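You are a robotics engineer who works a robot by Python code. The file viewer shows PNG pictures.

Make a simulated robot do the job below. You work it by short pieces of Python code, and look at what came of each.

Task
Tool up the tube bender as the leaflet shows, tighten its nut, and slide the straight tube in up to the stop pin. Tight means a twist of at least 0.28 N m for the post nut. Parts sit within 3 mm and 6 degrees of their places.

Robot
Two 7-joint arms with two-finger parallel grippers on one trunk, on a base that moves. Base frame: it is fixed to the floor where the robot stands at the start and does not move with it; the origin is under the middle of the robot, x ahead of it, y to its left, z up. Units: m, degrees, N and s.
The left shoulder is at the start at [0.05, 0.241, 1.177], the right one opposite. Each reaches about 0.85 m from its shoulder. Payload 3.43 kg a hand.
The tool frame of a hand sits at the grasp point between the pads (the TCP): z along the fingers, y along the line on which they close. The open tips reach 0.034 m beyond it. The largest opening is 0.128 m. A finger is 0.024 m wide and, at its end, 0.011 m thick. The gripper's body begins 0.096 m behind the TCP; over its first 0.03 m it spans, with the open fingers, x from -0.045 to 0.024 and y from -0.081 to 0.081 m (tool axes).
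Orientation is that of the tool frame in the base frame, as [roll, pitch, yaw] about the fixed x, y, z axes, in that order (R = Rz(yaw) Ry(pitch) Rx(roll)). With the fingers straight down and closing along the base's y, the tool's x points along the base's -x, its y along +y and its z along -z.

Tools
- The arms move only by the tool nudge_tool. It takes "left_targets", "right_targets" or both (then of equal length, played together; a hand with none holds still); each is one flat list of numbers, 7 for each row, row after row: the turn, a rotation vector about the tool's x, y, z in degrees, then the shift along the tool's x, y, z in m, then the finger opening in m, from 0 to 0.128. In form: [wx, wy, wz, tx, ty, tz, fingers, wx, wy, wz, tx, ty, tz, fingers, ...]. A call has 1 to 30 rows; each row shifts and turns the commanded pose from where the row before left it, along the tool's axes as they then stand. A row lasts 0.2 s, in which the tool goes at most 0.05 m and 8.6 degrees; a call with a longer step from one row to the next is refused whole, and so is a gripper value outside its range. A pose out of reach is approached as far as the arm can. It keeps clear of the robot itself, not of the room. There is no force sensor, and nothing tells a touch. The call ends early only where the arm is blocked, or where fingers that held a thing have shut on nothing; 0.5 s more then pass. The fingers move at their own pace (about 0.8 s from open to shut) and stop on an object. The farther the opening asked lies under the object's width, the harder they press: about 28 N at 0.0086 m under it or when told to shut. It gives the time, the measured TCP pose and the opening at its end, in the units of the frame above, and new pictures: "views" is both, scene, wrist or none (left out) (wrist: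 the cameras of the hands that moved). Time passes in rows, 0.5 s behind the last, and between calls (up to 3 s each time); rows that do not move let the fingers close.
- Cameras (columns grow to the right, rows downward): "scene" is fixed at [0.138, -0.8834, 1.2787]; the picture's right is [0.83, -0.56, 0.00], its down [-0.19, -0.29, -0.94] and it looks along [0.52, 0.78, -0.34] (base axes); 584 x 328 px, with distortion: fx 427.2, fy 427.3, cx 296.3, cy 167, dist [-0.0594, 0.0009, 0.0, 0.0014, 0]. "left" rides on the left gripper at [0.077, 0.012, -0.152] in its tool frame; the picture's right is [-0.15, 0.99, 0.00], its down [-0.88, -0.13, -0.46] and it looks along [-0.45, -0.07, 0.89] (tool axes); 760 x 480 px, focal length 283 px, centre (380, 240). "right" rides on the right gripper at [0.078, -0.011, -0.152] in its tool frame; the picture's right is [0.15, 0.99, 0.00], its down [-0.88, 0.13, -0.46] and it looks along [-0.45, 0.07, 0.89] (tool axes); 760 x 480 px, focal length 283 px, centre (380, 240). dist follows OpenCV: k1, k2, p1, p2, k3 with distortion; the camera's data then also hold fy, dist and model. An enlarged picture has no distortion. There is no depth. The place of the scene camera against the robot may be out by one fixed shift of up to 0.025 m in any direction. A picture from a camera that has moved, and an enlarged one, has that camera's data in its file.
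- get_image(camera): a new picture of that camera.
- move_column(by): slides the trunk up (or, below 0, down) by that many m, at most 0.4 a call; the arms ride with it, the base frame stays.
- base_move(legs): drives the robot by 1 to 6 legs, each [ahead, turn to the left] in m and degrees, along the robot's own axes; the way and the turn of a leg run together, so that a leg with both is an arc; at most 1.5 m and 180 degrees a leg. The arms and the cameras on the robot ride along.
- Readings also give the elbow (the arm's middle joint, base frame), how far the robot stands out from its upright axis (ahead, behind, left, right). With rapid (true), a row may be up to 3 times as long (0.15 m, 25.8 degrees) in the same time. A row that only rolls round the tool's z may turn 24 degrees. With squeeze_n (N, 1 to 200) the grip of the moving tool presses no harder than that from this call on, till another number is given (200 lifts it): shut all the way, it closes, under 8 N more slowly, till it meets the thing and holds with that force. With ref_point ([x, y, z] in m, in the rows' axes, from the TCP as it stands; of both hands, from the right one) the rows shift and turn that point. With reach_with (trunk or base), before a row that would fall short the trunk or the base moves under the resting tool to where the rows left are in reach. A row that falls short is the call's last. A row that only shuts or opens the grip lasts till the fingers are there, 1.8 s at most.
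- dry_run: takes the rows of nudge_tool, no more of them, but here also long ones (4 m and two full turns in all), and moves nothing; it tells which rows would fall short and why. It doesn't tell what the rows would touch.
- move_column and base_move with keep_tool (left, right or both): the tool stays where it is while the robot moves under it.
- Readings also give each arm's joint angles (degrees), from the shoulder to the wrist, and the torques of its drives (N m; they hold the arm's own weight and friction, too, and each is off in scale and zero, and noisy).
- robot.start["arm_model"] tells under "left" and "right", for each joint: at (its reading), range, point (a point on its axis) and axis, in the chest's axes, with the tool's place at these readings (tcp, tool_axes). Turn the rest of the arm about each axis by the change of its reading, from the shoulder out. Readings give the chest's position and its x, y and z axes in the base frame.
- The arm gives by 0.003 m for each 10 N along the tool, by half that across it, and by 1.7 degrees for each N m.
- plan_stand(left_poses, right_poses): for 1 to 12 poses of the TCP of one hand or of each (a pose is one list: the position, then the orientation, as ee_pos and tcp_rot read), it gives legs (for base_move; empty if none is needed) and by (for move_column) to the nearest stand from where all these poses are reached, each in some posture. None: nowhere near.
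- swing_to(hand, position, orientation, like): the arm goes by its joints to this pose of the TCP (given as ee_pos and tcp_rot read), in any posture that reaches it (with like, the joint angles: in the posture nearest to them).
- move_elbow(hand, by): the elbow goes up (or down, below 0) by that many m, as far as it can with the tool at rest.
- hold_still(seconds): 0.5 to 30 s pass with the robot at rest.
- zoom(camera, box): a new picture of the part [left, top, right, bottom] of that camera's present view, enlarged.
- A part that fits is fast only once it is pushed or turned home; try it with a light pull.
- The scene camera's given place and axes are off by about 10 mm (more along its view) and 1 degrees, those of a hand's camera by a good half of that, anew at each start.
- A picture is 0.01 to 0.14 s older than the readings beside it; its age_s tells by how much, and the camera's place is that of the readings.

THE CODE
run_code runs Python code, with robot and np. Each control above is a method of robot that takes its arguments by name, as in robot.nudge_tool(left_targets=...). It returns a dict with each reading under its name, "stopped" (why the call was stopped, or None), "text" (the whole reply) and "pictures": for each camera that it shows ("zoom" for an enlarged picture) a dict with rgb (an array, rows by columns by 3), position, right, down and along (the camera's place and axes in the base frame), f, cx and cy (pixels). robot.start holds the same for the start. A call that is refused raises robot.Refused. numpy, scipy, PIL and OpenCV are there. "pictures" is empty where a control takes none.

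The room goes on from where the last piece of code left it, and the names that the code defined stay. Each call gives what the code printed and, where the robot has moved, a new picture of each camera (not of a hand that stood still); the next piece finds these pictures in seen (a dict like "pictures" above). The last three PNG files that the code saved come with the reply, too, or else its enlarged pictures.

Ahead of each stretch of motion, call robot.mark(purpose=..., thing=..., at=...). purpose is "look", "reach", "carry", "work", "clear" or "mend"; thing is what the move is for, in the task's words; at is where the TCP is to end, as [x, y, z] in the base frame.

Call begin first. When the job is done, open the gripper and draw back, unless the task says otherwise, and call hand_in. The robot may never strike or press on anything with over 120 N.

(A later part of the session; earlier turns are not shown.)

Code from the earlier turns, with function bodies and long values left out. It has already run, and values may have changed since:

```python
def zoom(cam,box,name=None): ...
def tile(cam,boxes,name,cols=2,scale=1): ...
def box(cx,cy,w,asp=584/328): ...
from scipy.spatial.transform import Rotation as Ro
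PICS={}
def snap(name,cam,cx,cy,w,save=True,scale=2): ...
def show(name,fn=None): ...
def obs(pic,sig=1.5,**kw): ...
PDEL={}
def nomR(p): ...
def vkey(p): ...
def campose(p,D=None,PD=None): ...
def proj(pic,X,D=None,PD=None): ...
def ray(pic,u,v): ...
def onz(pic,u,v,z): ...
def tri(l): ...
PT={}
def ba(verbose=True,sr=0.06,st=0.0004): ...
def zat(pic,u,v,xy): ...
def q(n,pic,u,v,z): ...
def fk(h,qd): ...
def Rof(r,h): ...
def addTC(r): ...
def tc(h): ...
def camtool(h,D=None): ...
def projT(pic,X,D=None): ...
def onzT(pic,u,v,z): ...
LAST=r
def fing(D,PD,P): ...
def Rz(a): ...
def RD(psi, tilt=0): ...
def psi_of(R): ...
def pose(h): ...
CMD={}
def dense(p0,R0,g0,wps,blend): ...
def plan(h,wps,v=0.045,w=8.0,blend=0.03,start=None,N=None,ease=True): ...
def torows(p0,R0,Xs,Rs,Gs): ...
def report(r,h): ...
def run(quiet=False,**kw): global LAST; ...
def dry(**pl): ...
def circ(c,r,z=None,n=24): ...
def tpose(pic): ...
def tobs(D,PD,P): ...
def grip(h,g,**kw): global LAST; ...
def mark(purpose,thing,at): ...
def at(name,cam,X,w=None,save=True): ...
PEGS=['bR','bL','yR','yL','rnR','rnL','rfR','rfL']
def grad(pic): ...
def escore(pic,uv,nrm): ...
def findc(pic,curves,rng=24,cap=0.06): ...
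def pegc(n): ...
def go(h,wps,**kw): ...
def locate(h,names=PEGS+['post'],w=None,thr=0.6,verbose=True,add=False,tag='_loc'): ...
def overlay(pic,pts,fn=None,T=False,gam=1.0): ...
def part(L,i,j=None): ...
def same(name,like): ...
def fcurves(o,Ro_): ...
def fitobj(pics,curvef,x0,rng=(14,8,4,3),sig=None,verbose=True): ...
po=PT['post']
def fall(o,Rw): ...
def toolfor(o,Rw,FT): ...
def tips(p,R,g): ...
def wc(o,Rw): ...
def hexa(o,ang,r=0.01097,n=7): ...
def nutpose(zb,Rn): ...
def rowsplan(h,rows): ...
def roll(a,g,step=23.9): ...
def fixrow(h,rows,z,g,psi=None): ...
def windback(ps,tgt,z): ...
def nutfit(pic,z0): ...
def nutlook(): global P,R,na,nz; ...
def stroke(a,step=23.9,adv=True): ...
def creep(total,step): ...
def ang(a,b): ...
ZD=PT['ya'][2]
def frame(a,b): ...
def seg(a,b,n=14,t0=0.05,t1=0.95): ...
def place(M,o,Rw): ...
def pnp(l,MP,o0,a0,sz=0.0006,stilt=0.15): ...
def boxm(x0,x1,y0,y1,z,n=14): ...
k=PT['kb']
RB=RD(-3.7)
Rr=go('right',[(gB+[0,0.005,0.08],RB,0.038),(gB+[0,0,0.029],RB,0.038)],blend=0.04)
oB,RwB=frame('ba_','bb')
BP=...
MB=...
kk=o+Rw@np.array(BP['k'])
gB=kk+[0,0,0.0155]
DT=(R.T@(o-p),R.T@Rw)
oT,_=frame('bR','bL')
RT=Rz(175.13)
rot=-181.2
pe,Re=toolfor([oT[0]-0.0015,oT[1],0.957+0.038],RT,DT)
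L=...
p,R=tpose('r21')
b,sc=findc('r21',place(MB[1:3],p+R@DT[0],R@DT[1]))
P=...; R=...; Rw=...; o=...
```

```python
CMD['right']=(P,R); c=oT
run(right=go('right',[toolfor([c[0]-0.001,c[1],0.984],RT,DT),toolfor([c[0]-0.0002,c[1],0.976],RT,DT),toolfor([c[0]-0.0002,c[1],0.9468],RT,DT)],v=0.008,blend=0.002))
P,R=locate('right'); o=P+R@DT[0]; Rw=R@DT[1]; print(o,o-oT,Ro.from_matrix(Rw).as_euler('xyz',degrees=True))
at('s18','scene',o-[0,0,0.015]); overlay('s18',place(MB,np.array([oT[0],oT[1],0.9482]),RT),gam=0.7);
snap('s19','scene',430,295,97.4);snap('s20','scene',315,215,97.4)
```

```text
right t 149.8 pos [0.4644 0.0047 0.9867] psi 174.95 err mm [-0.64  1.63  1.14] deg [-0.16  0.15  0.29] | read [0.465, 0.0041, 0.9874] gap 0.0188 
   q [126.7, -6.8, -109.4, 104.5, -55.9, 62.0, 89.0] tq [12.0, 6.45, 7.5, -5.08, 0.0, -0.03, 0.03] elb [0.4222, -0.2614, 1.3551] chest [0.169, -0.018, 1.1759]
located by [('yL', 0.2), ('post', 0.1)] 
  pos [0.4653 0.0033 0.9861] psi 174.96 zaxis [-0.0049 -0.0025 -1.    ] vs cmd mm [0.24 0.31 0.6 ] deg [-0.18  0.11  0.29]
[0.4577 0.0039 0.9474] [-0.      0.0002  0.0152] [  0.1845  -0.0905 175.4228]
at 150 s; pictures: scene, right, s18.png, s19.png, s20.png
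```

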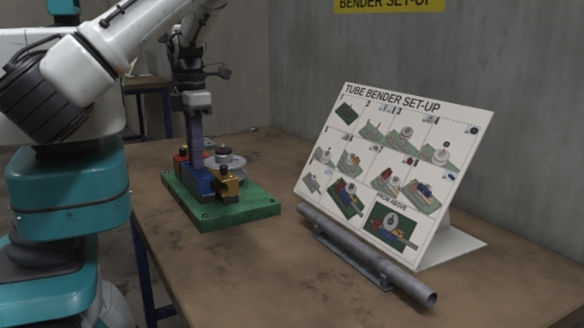

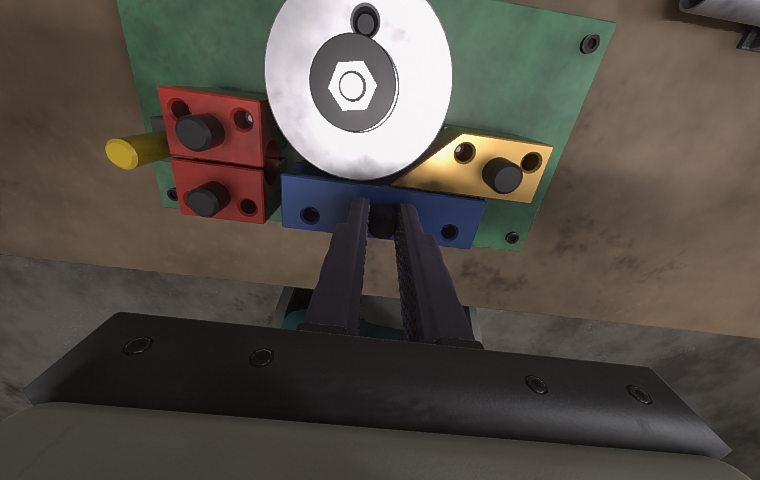

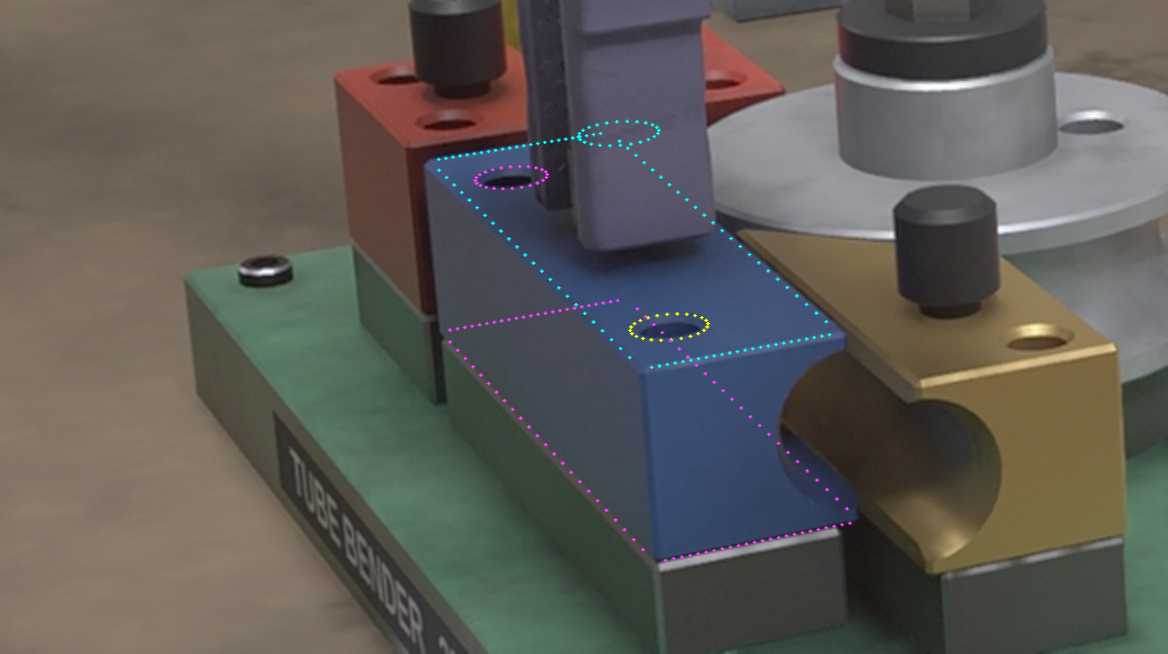

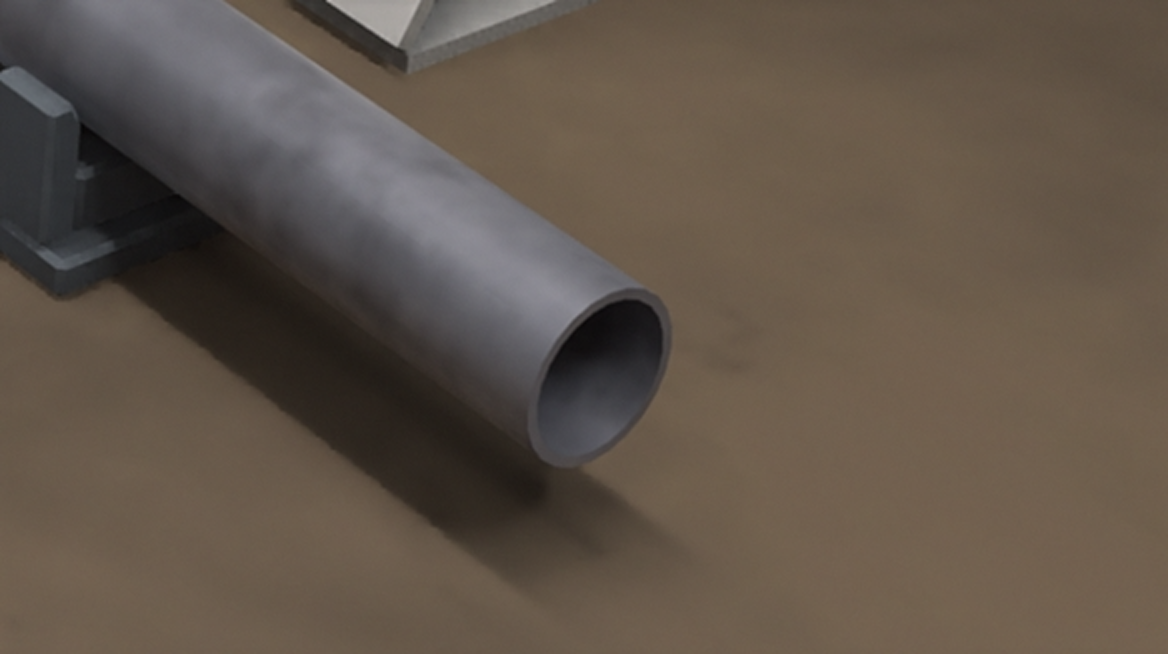

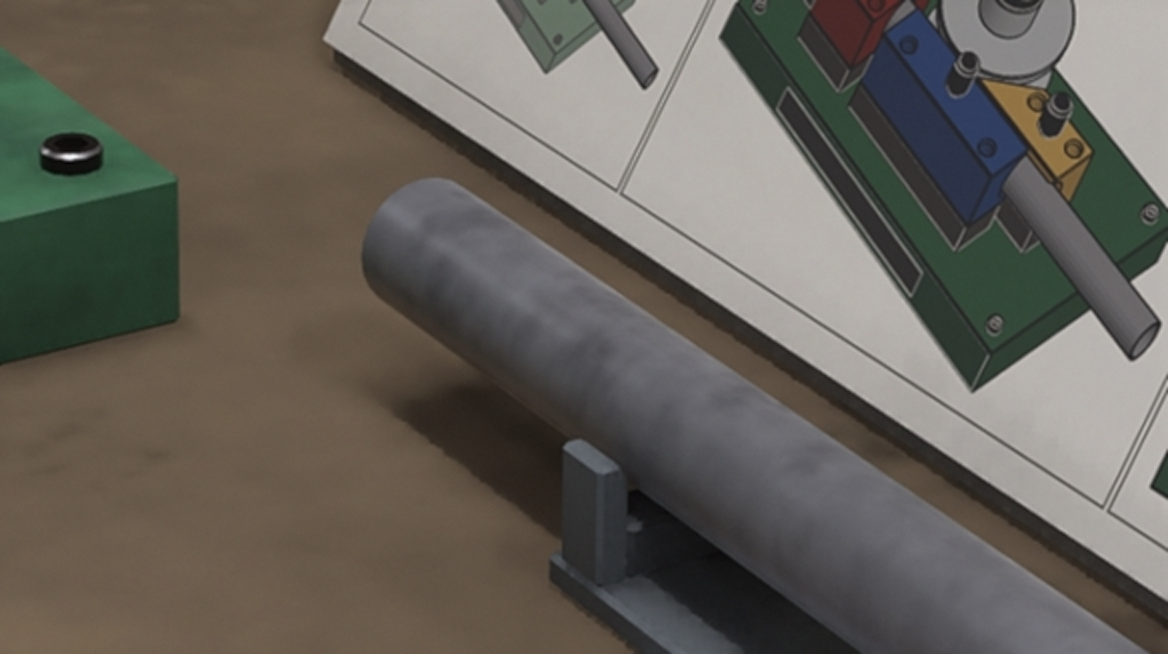

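```python
def tubec(A,B,pic,r=0.0125,n=40):
    A=np.array(A);B=np.array(B); d=(A-B)/np.linalg.norm(A-B); c=campose(PICS[pic])[1]
    v=c-B; v-=d*(v@d); D=np.linalg.norm(v); v/=D; w=np.cross(d,v); th=np.arccos(r/D)
    out=[seg(B,A,n)+r*(np.cos(th)*v+s_*np.sin(th)*w) for s_ in(-1,1)]
    for E,sg in((A,1),(B,-1)):
        t=np.linspace(0,2*np.pi,30) if (c-E)@d*sg>0 else np.linspace(-th,th,16)
        out.append(E+r*(np.cos(t)[:,None]*v+np.sin(t)[:,None]*w))
    return out
A=tri([('l11',280,932),('r6',1408,518),('s20',415,240)]); B=tri([('s19',600,378),('r6',108,498),('l5',575,863)]); print(A,B)
x=fitobj(['s19','s20','r6','l5','l11'],lambda x,pic:[X for X in tubec(x[:3],x[3:6],pic,x[6])],np.r_[A,B,0.0125],rng=(8,5,3))
TA,TB=x[:3],x[3:6]; d=TA-TB; TL=np.linalg.norm(d); print(TL,np.degrees(np.arctan2(d[1],d[0])))
ex=Rz(-4.87)[:,0]; ey=Rz(-4.87)[:,1]
for n in PEGS+['stop','post']: print(n,((PT[n]-po)@ex*1000).round(1),((PT[n]-po)@ey*1000).round(1))
overlay('s19',tubec(TA,TB,'s19'));overlay('s20',tubec(TA,TB,'s20'));
def chan(y,z=0.929): return np.r_[(po+ex*(-0.0552)+ey*y)[:2],z]
def vc(c,r): t=np.linspace(0,2*np.pi,36); return c+r*(np.cos(t)[:,None]*ex+np.sin(t)[:,None]*np.array([0,0,1]))
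overlay('s18',[vc(chan(-0.095),0.0155),vc(chan(-0.095),0.0135),vc(chan(-0.1408),0.0155),vc(chan(-0.1408),0.0135)],gam=0.6);
```

```text
[ 0.613 -0.2    0.889] [ 0.5809 -0.57    0.8898]
fit [ 0.6138 -0.2002  0.8884  0.5821 -0.5689  0.8883  0.0125] med 0.013777941185814232
0.3700343168831448 85.09215935231842
bR -83.0 -74.9
bL -83.0 25.1
yR -27.1 -113.9
yL -27.0 -69.9
rnR -82.9 68.1
rnL -82.9 104.0
rfR -26.9 68.0
rfL -26.9 104.0
stop -54.8 136.1
post 0.0 0.0
at 150 s; pictures: s19.png, s20.png, s18.png
```

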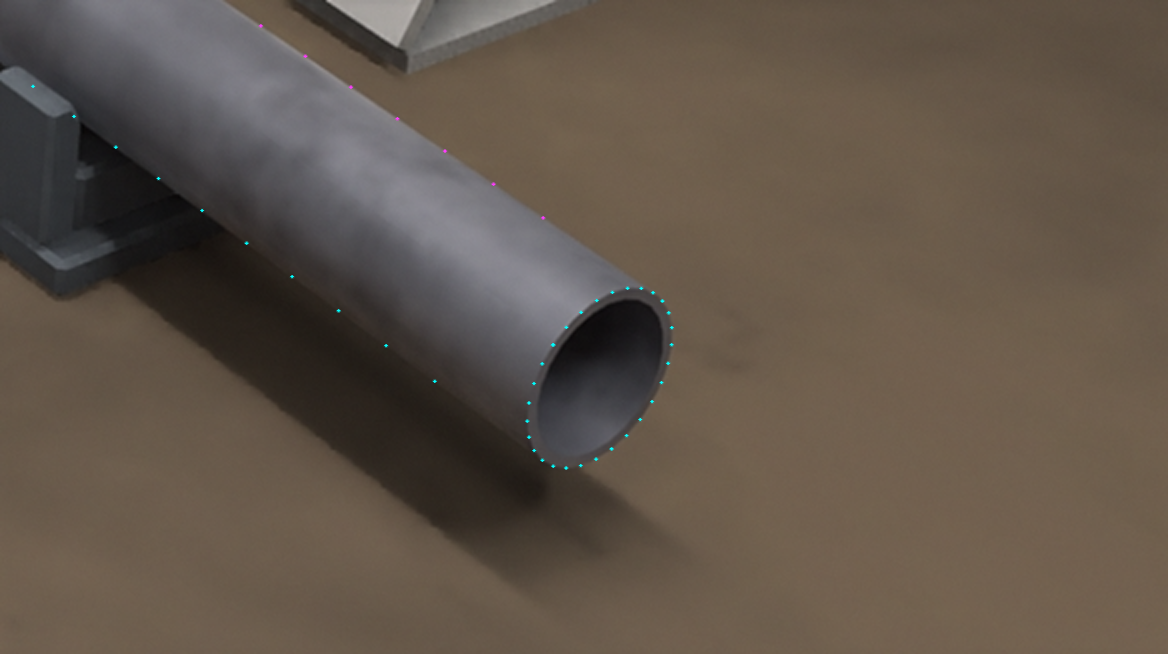

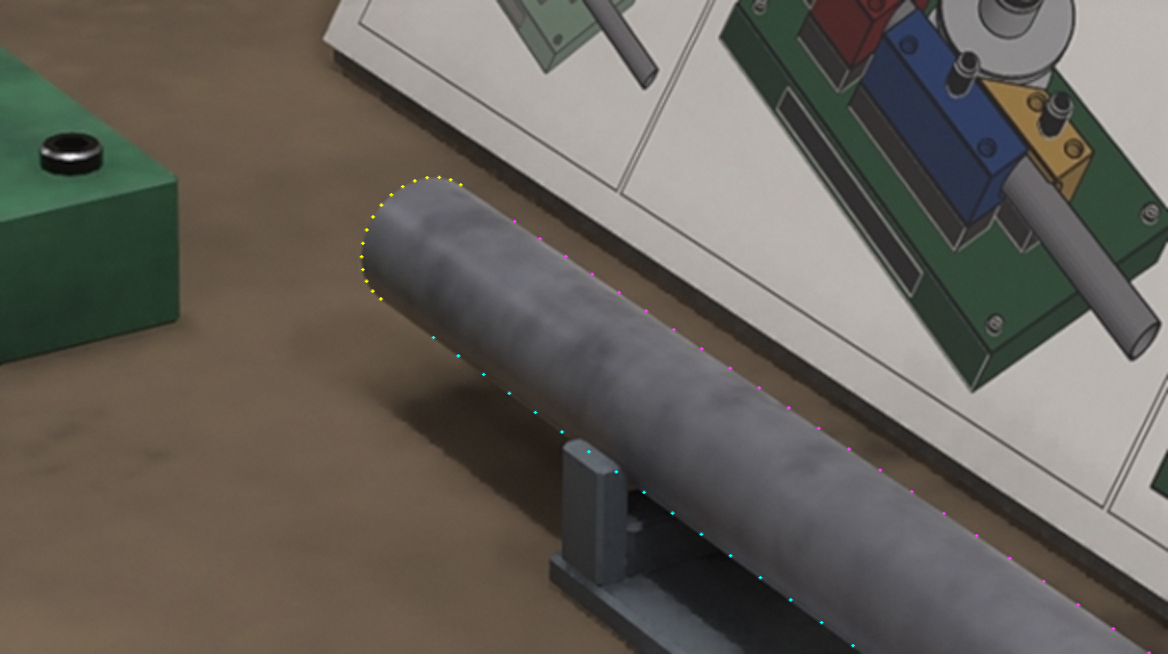

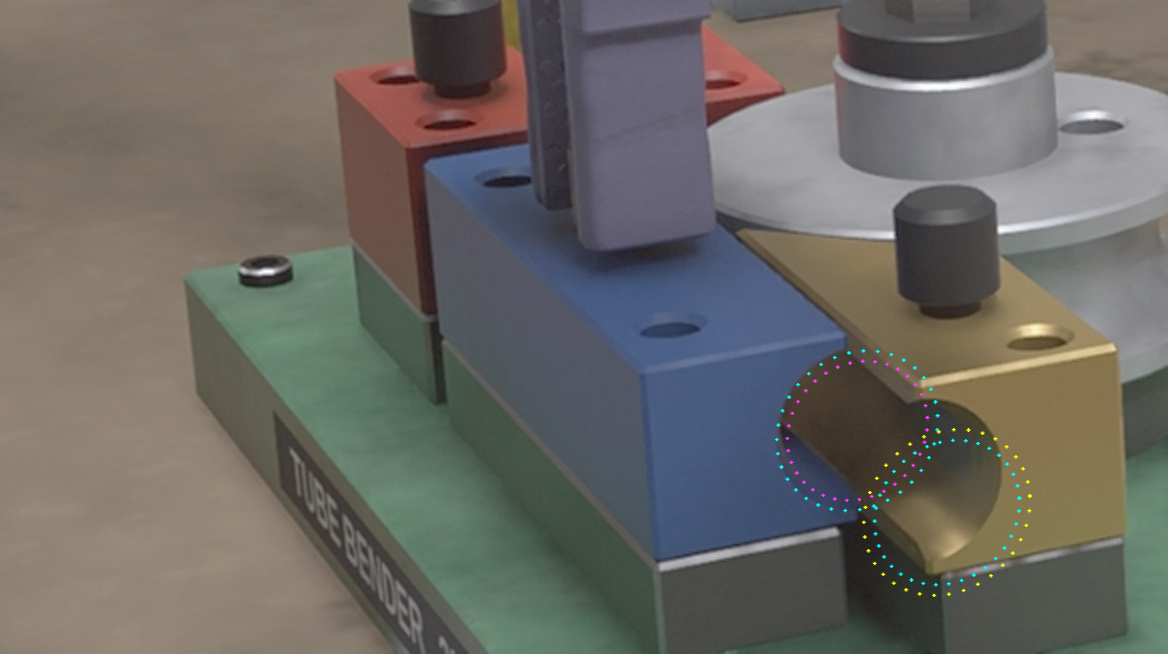

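```python
def chan(y,z=0.929): return np.r_[(po+ex*(-0.055)+ey*y)[:2],z]
mark('clear','blue die',[P[0],P[1],1.04]); grip('right',0.04)
CMD['right']=locate('right'); P,R=CMD['right']
gT=(TA+TB)/2-ey*0.03+[0,0,0.025]; RTu=RD(-94.87)
mark('reach','straight tube',gT)
L=go('right',[([P[0],P[1],1.008],R,0.04),([P[0],P[1]-0.004,1.04],R,0.046),(gT+[-0.01,0.02,0.095],RTu,0.05),(gT+[0,0,0.032],RTu,0.05)],blend=0.03); dry(right=L); run(right=L)
p,R=pose('right'); at('r23','right',gT-[0,0,0.025],500); overlay('r23',tubec(TA,TB,'r23'));
at('s21','scene',gT,150); overlay('s21',tubec(TA,TB,'s21')+tips(p,R,LAST['right_finger_gap']));
```

```text
right t 150.6 pos [0.4644 0.0056 0.985 ] psi 174.83 err mm [-0.68  2.58 -0.55] deg [-0.05  0.08  0.17] | read [0.4653, 0.0046, 0.9862] gap 0.0396 
   q [126.6, -6.9, -109.5, 104.6, -56.0, 61.8, 89.1] tq [8.87, 4.4, 4.95, -4.15, -0.03, 0.13, 0.0] elb [0.4224, -0.2612, 1.353] chest [0.1683, -0.0172, 1.1764]
located by [('yL', 0.2), ('post', 0.1)] 
  pos [0.4644 0.0038 0.9851] psi 174.86 zaxis [-0.0042 -0.0013 -1.    ] vs cmd mm [-0.6   0.76 -0.46] deg [-0.11  0.07  0.19]
every row is in reach [16]
right t 154.3 pos [ 0.594  -0.4152  0.9441] psi -95.16 err mm [-1.4  -0.78 -1.21] deg [ 0.35  0.31 -0.29] | read [0.5961, -0.4153, 0.9452] gap 0.0488 
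   q [107.7, 49.5, -114.9, 90.9, -78.3, 78.9, -59.3] tq [13.03, -0.67, 6.75, -2.04, -0.07, -0.05, 0.05] elb [0.3226, -0.5283, 1.2357] chest [0.1683, -0.0172, 1.1763]
at 154 s; pictures: scene, right, r23.png, s21.png
```

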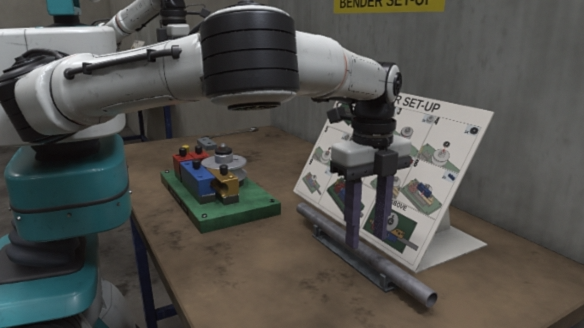

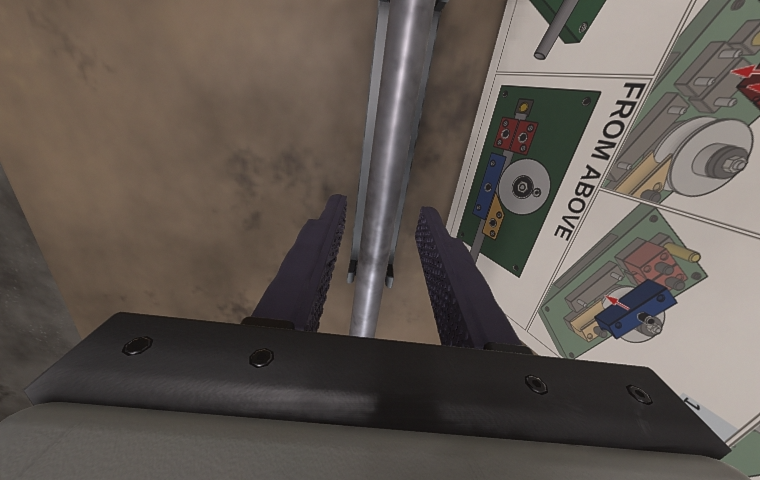

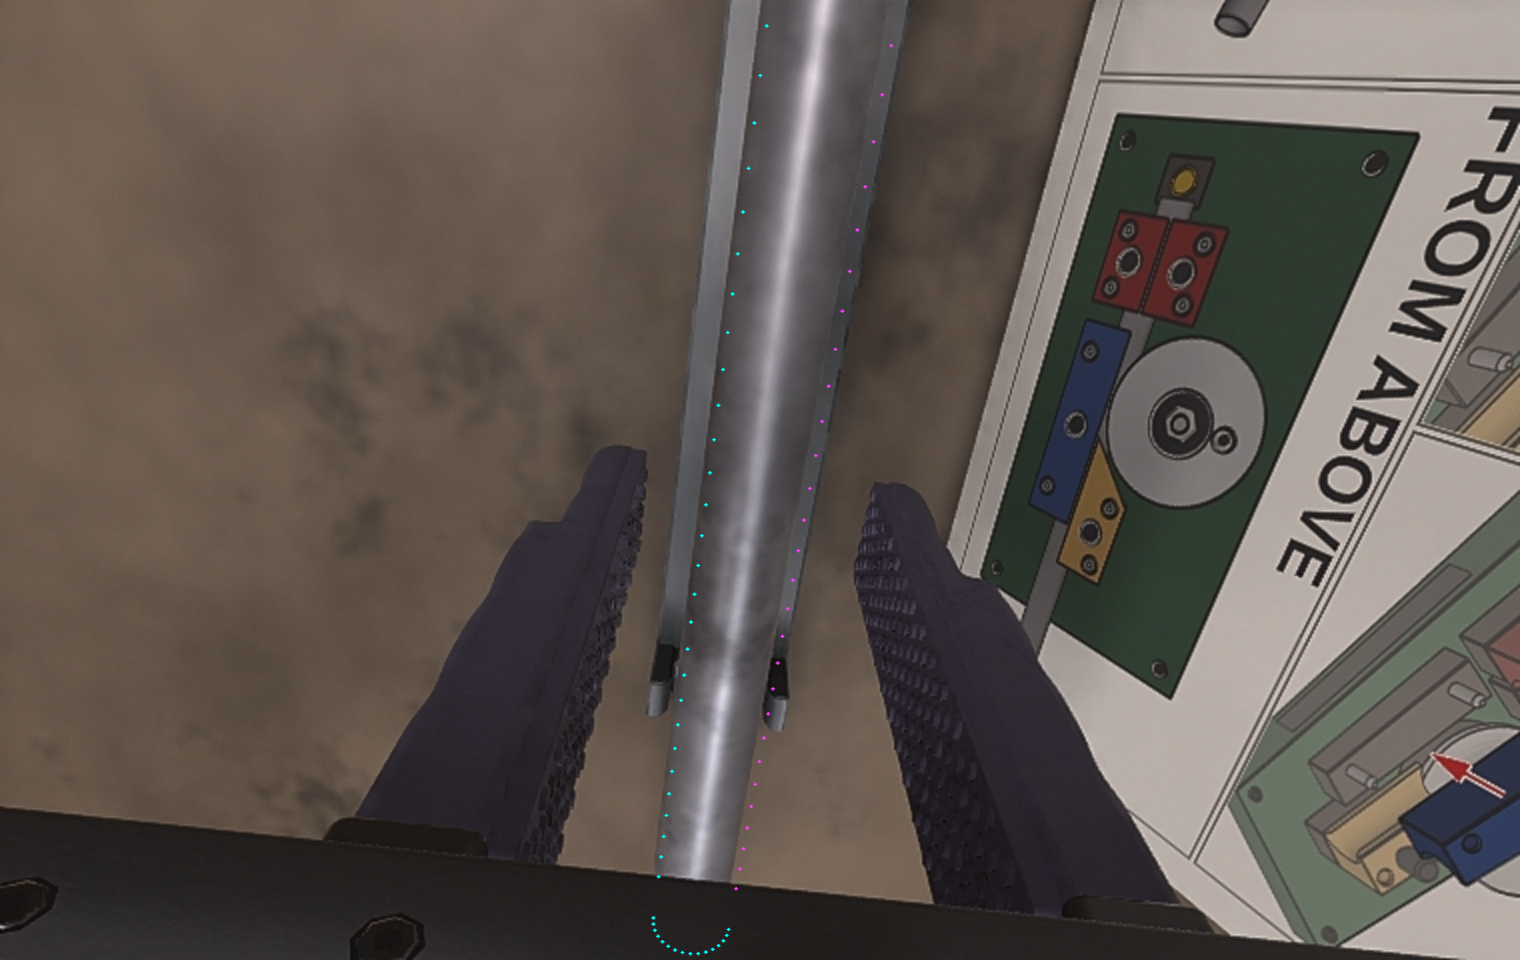

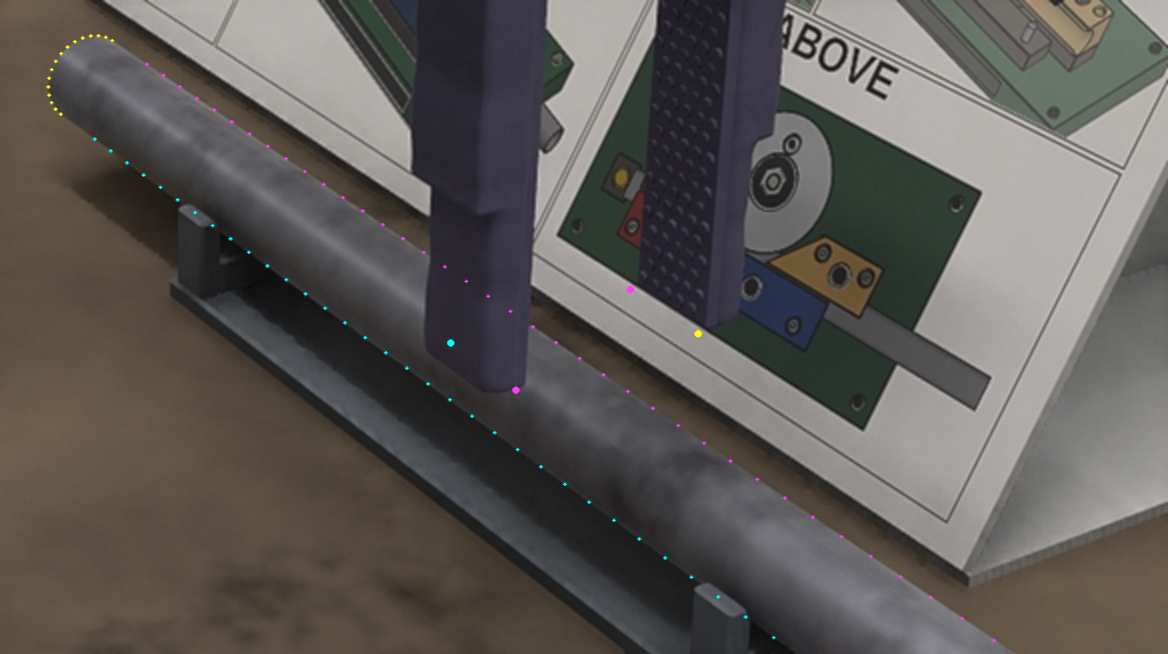

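```python
import inspect
print(gT, CMD['right'][0], TA, TB, ex, ey)
from PIL import Image
for c in ('scene','right','left'):
    r=robot.get_image(camera=c)
    Image.fromarray(r['pictures'][c]['rgb']).save(f'now_{c}.png')
print(r['text'])
```

```text
[ 0.5954 -0.4144  0.9133] [ 0.5954 -0.4144  0.9453] [ 0.6138 -0.2002  0.8884] [ 0.5821 -0.5689  0.8883] [ 0.9964 -0.0849 -0.    ] [0.0849 0.9964 0.    ]
taken
at 154 s; pictures: now_scene.png, now_right.png, now_left.png
```

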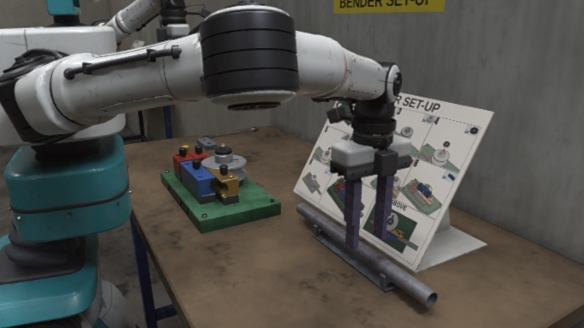

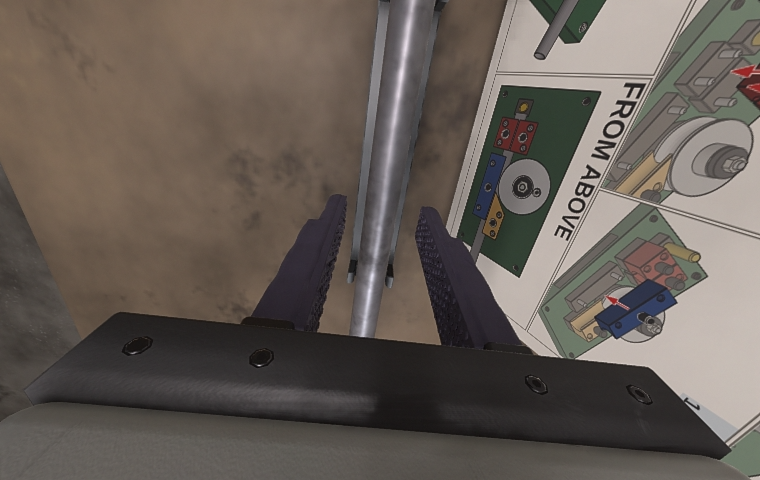

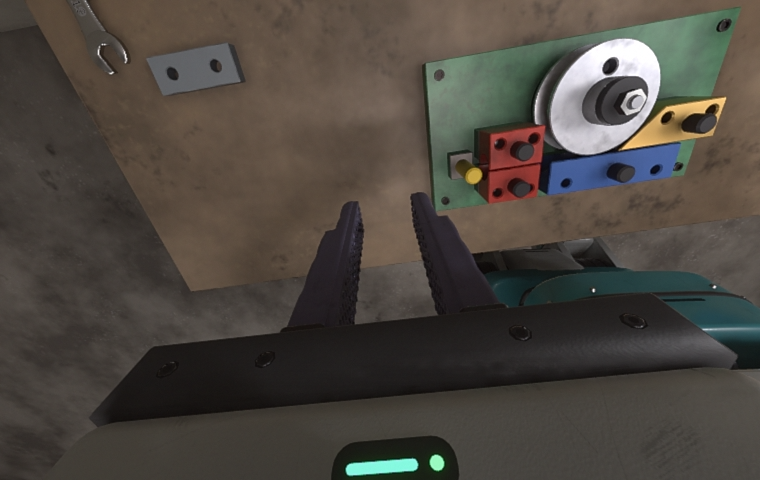

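```python
mark('reach','straight tube',gT)
L=go('right',[(gT,RTu,0.045)],v=0.06)
print(L['rows'])
run(right=L)
print(pose('right'))
grip('right',0)
print(LAST['text'])
```

```text
[[ 0.     0.    -0.     0.     0.     0.032  0.045]]
right t 155.1 pos [ 0.5956 -0.415   0.9121] psi -95.16 err mm [ 0.16 -0.56 -1.21] deg [ 0.36  0.18 -0.29] | read [0.5964, -0.4153, 0.9128] gap 0.0448 
   q [104.2, 49.3, -115.6, 90.7, -80.4, 75.3, -59.0] tq [12.24, -0.72, 6.55, -2.08, 0.09, 0.02, -0.02] elb [0.3234, -0.5258, 1.224] chest [0.1684, -0.0173, 1.1763]
(array([ 0.5956, -0.415 ,  0.9121]), array([[ 0.09  ,  0.9959, -0.0031],
       [ 0.9959, -0.09  ,  0.0062],
       [ 0.0059, -0.0037, -1.    ]]))
right t 156.1 pos [ 0.5955 -0.4149  0.912 ] psi -95.16 err mm [ 0.08 -0.46 -1.31] deg [ 0.36  0.21 -0.29] | read [0.5963, -0.4153, 0.9128] gap 0.0243 
   q [104.1, 49.3, -115.6, 90.7, -80.4, 75.4, -59.0] tq [12.59, -1.02, 6.49, -2.27, -0.01, 0.02, -0.03] elb [0.3234, -0.5258, 1.224] chest [0.1683, -0.0172, 1.1763]
time_s: 156.1
left_ee_pos: [0.5307, 0.2581, 1.1189]
left_tcp_rot: [179.9, 0.2, -5.7]
left_finger_gap: 0.0347
left_joint angles: [122.5, 79.5, -86.5, 124.0, -63.2, 115.1, 57.2]
left_joint torques: [5.89, -5.03, 4.43, -2.48, 0.03, 0.08, 0.0]
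left_elbow: [0.3927, 0.4878, 1.2194]
right_ee_pos: [0.5963, -0.4153, 0.9128]
right_tcp_rot: [-179.8, -0.3, 84.9]
right_finger_gap: 0.0243
right_joint angles: [104.1, 49.3, -115.6, 90.7, -80.4, 75.4, -59.0]
right_joint torques: [12.59, -1.02, 6.49, -2.27, -0.01, 0.02, -0.03]
right_elbow: [0.3234, -0.5258, 1.224]
right joints allow a turn about the tool's z of: [230.0, -110.0]
trunk travel left (down, up): [-0.348, 0.053]
robot x, y, heading: [0.1713, -0.02, -12.3]
stands out: [0.57, 0.28, 0.605, 0.536]
chest position: [0.1683, -0.0172, 1.1763]
chest axes: [[0.9777, -0.2099, 0.0], [0.2099, 0.9777, 0.0], [0.0, 0.0, 1.0]]
at 156 s; pictures: scene, right
```

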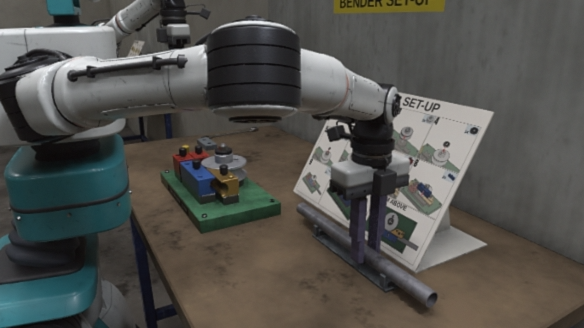

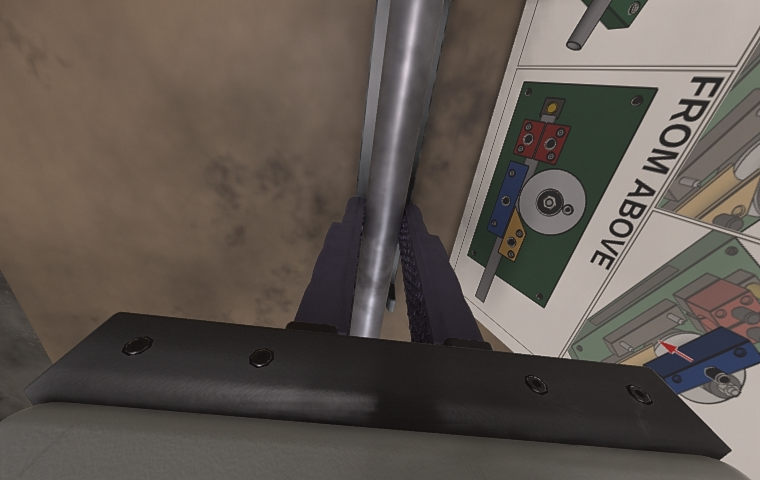

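```python
pG,RG=np.array([0.5958,-0.4149,0.9125]),pose('right')[1]
CMD['right']=(pG,RG)
FTu=(RG.T@(TA-pG), RG.T@RTu)   # front end & 'tube frame' in tool axes
print(FTu)
pE,RE=toolfor(chan(-0.140),RTu,FTu); print(pE)
mark('carry','straight tube',pE)
L=go('right',[(pG+[0,0,0.045],RG,0)],v=0.025)
print(L['rows'])
run(right=L)
p,R=pose('right')
A=p+R@FTu[0]; B=A-0.37*(R@FTu[1])[:,0]; print(A,B)
at('ta','scene',A); at('tb','scene',B)
overlay('ta',tubec(A,B,'ta'),gam=0.7); overlay('tb',tubec(A,B,'tb'),gam=0.7);
```

```text
(array([ 0.2153, -0.0013,  0.0254]), array([[ 1.    ,  0.0051, -0.0059],
       [-0.0051,  1.    ,  0.0042],
       [ 0.0059, -0.0041,  1.    ]]))
[ 0.4578 -0.328   0.9531]
[[-0.     -0.     -0.      0.0001 -0.0001 -0.0225  0.    ]
 [ 0.      0.      0.      0.0001 -0.0001 -0.0225  0.    ]]
right t 157.0 pos [ 0.5923 -0.4151  0.959 ] psi -95.10 err mm [-3.46 -0.24  1.48] deg [-0.2  -0.02  0.06] | read [0.593, -0.4159, 0.9588] gap 0.0243 
   q [108.6, 50.2, -113.2, 91.5, -78.2, 81.3, -59.1] tq [14.43, -0.8, 7.54, -1.9, 0.04, 0.05, 0.05] elb [0.3179, -0.5279, 1.2361] chest [0.1686, -0.0174, 1.1763]
[ 0.6101 -0.2005  0.9341] [ 0.5791 -0.5692  0.9354]
at 157 s; pictures: scene, right, ta.png, tb.png
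```

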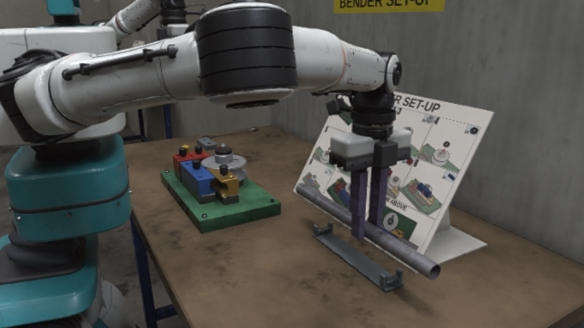

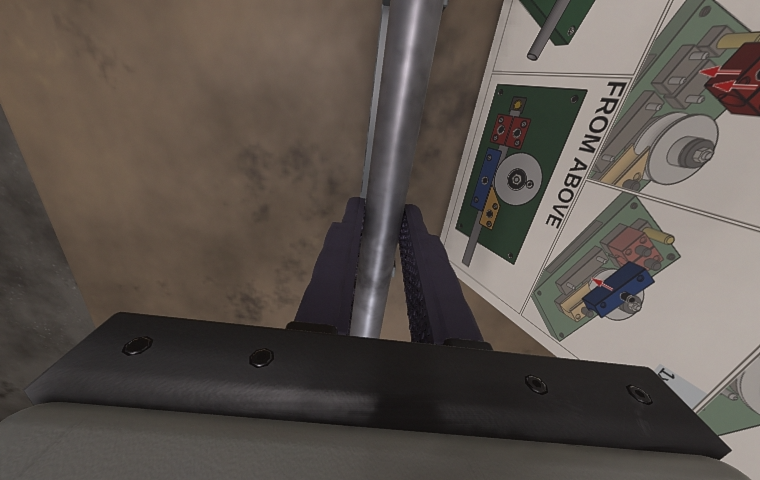

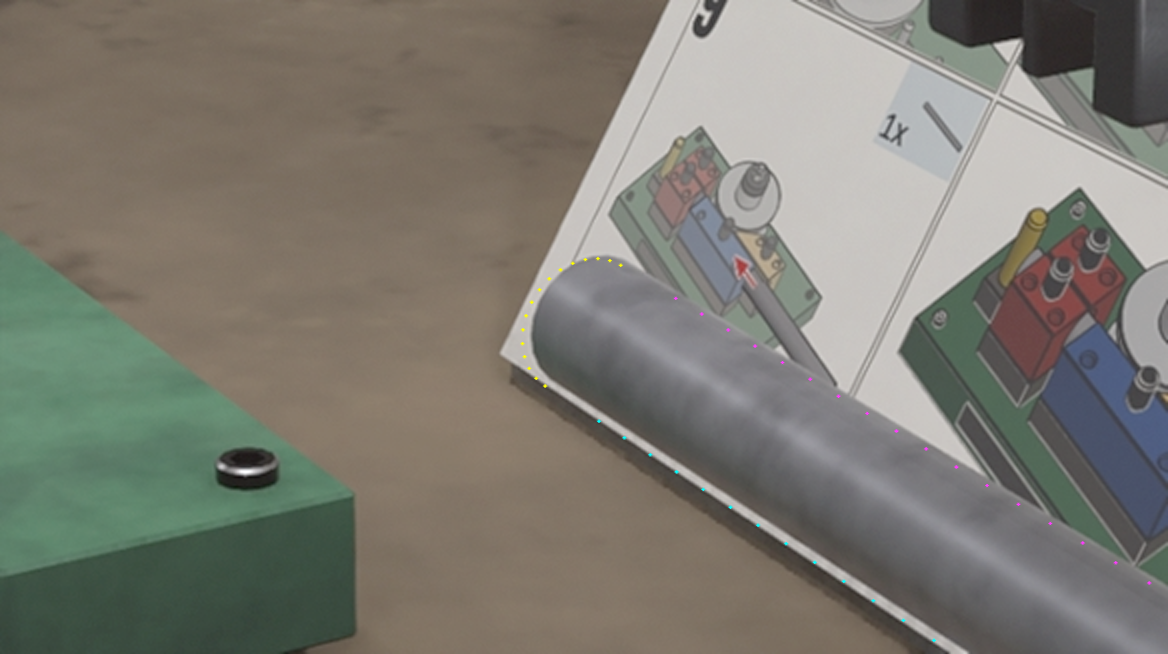

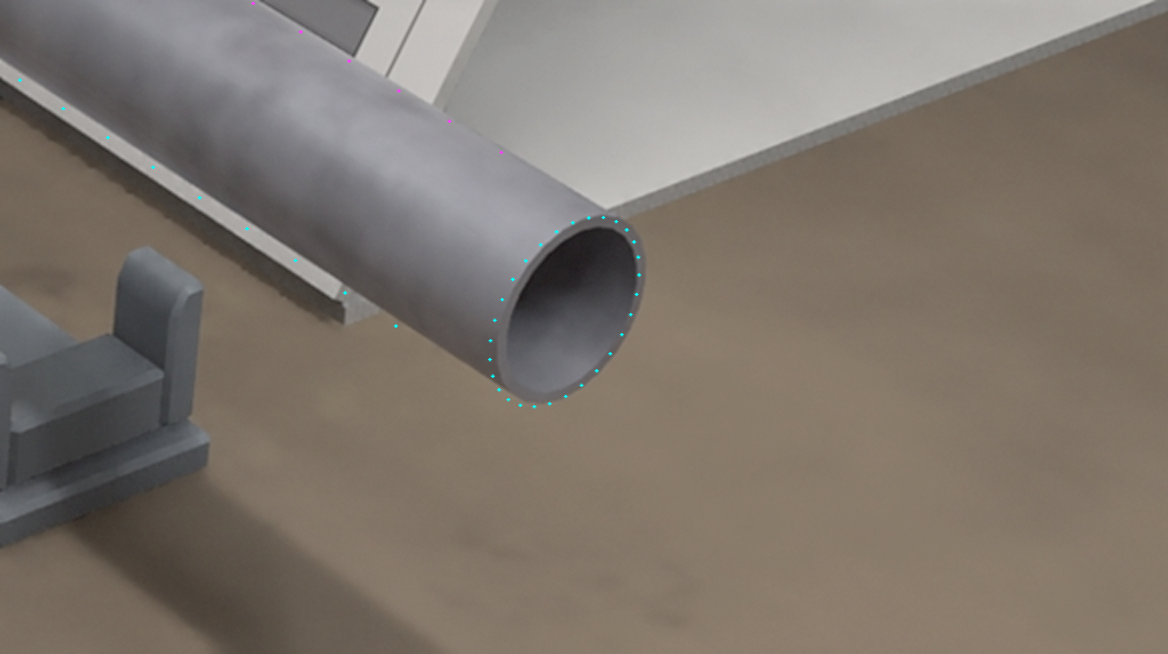

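```python
CMD['right']=pose('right')
pI,_=toolfor(chan(0.070),RTu,FTu)
Lall=go('right',[(pE,RE,0),(pI,RE,0)],v=0.04,blend=0.001)
dry(right=Lall)
L=go('right',[(pE,RE,0)],v=0.035)
print(L['rows'])
run(right=L)
p,R=pose('right')
A=p+R@FTu[0]; B=A-0.37*(R@FTu[1])[:,0]; print(A,B)
at('ta','scene',A); at('tb','scene',B); at('tl','left',A,w=190); at('tm','scene',A*0.6+B*0.4)
overlay('ta',tubec(A,B,'ta'),gam=0.7); overlay('tl',tubec(A,B,'tl'),gam=0.7); overlay('tb',tubec(A,B,'tb'),gam=0.7);
```

```text
every row is in reach [11]
[[ 0.0046  0.0219  0.0068  0.0081 -0.0154  0.0007  0.    ]
 [ 0.0092  0.0438  0.0135  0.0163 -0.0308  0.0014  0.    ]
 [ 0.0092  0.0438  0.0135  0.0163 -0.0308  0.0014  0.    ]
 [ 0.0092  0.0438  0.0135  0.0162 -0.0308  0.0015  0.    ]
 [ 0.0069  0.0329  0.0101  0.0122 -0.0231  0.0011  0.    ]
 [ 0.0032  0.0153  0.0047  0.0057 -0.0108  0.0005  0.    ]]
right t 158.5 pos [ 0.4586 -0.3273  0.9545] psi -95.10 err mm [0.8  0.65 1.36] deg [ 0.1  -0.27  0.06] | read [0.4591, -0.3282, 0.9544] gap 0.0243 
   q [114.9, 60.6, -115.6, 128.7, -82.6, 79.5, -32.3] tq [9.12, -1.15, 6.35, -1.57, 0.15, -0.13, -0.04] elb [0.2623, -0.5523, 1.2408] chest [0.1685, -0.0173, 1.1761]
[ 0.4765 -0.1126  0.9308] [ 0.4454 -0.4813  0.93  ]
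at 159 s; pictures: scene, right, ta.png, tl.png, tb.png
```

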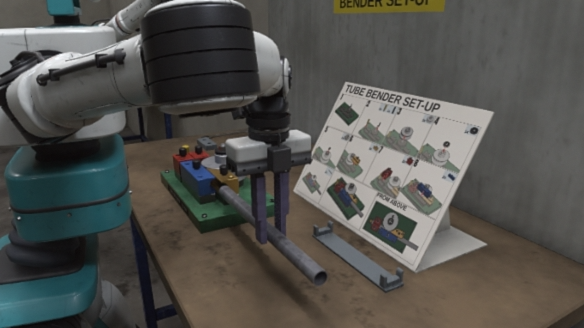

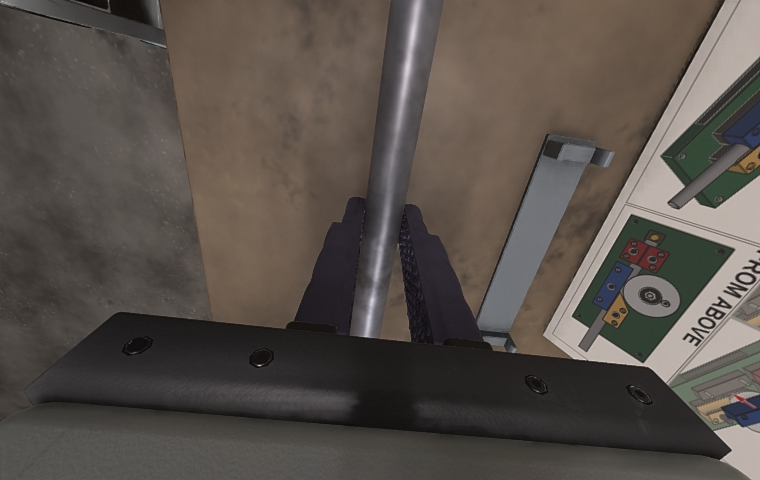

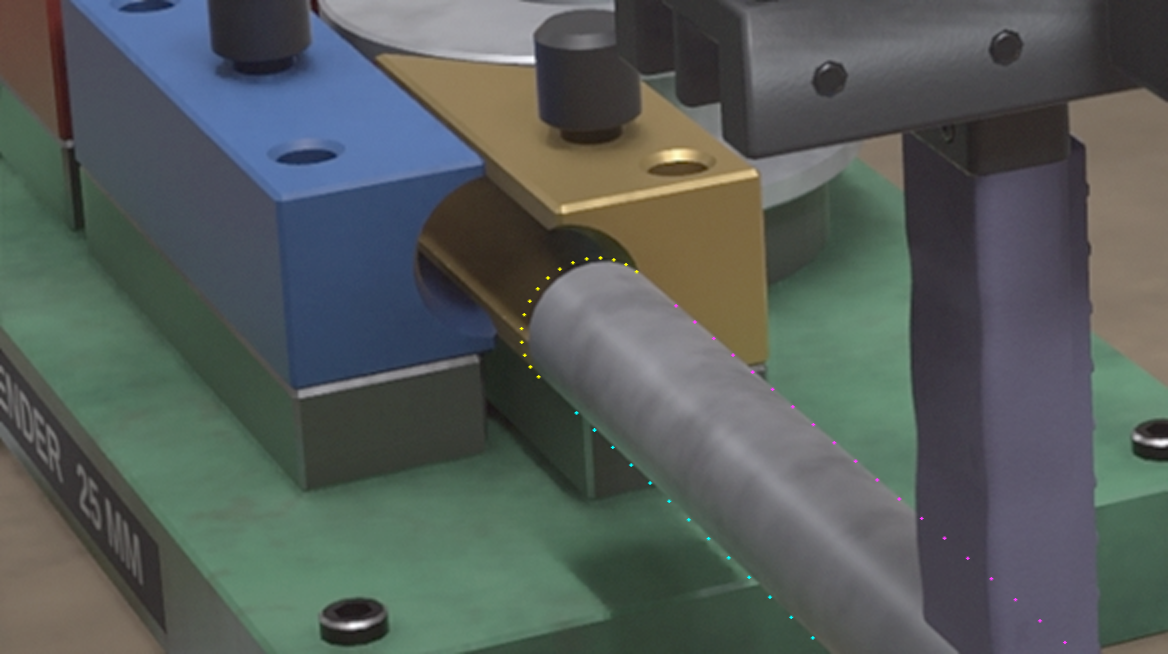

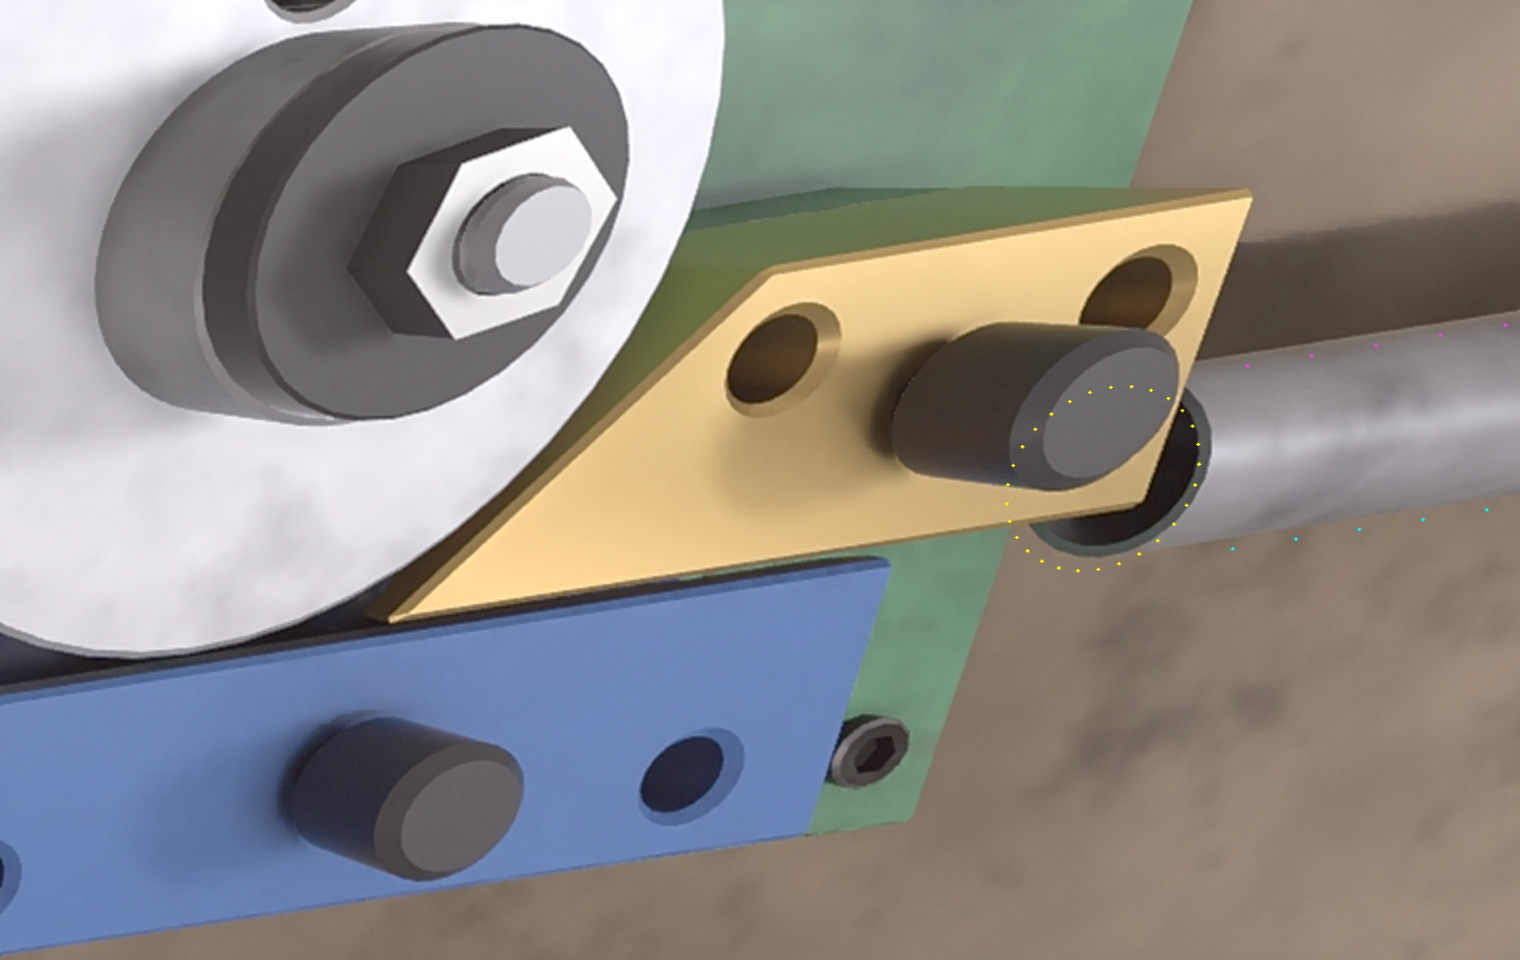

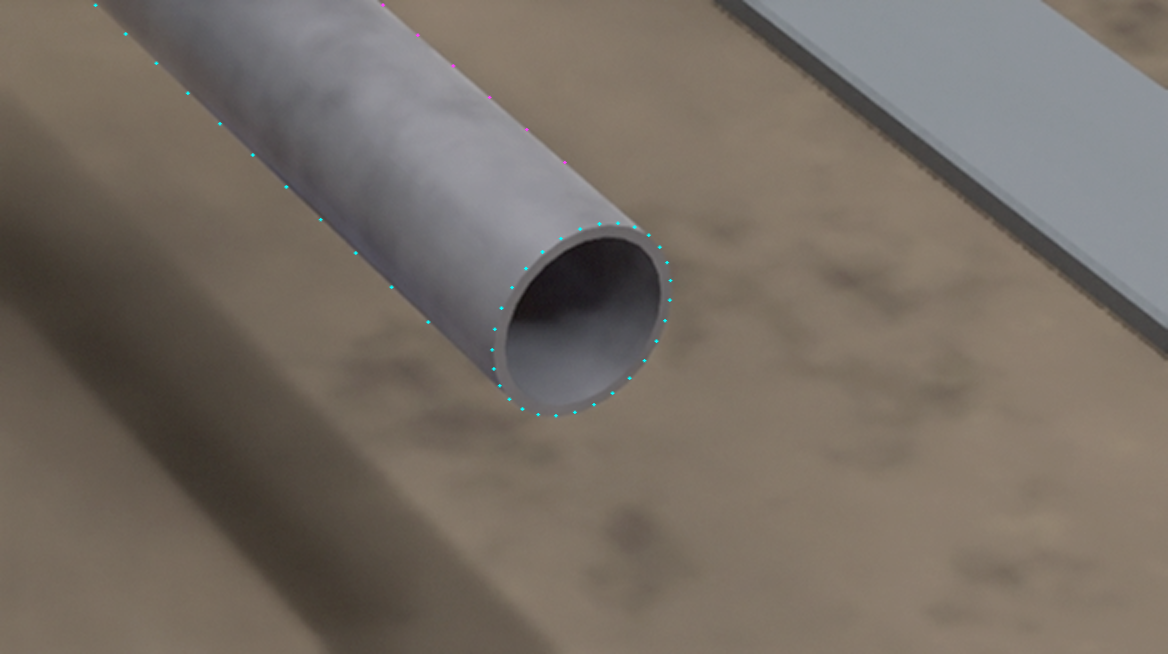

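```python
def tob(X): X=np.array(X); return np.array([(X-po)@ex,(X-po)@ey,X[2]])
def fromb(x,y,z): return np.r_[(po+ex*x+ey*y)[:2],z]
for k,v in PT.items(): print(k,tob(v))
print(vkey(PICS['tl']) in PDEL)
cs=[circ(np.r_[PT[n][:2],0.948],0.0057) for n in PEGS]
overlay('tl',cs+[circ(PT['post'],0.0045)],gam=0.7); overlay('ta',cs+[vc(chan(-0.095),0.013),vc(chan(-0.095),0.0155),vc(chan(-0.125),0.0155)],gam=0.7);
```

```text
bL [-0.083   0.0251  0.9322]
bR [-0.083  -0.0749  0.9322]
drive [ 0.0311 -0.0001  0.9101]
post [0.     0.     0.9912]
rfL [-0.0269  0.104   0.9322]
rfR [-0.0269  0.068   0.9322]
rnL [-0.0829  0.104   0.9322]
rnR [-0.0829  0.0681  0.9322]
sfL [0.0501 0.1549 0.8936]
sfR [ 0.0497 -0.1548  0.8936]
snL [-0.1048  0.1549  0.8936]
snR [-0.105  -0.1547  0.8937]
stop [-0.0548  0.1361  0.91  ]
yL [-0.027  -0.0699  0.9322]
yR [-0.0271 -0.1139  0.9322]
ba_ [-0.0705 -0.4983  0.8983]
bb [-0.0726 -0.3985  0.8983]
bpin [0.1003 0.4666 0.9099]
fhole [0.304  0.1599 0.8985]
ftop [0.3338 0.153  0.9184]
hA [0.0812 0.3903 0.8774]
hB [0.0813 0.4892 0.8774]
hC [0.1198 0.39   0.8774]
k1 [-0.0125  0.5321  0.92  ]
k2 [0.3327 0.4195 0.92  ]
kb [-0.0796 -0.4486  0.92  ]
ky [0.1989 0.1892 0.92  ]
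nut [0.0667 0.5694 0.87  ]
r1a [-0.0319  0.5265  0.8983]
r2a [0.3238 0.4033 0.8983]
r2b [0.3272 0.4395 0.8983]
ring [0.3335 0.5543 0.8717]
wash [0.1914 0.0043 0.8692]
ya [0.2132 0.171  0.8983]
yb [0.2005 0.213  0.8983]
ypin [0.1004 0.4126 0.9303]
ytip [0.162  0.2459 0.8983]
r1b [-0.0037  0.5496  0.8983]
fhole2 [0.2996 0.1078 0.8985]
ftop2 [0.3279 0.0966 0.9184]
False
at 159 s; pictures: tl.png, ta.png
```

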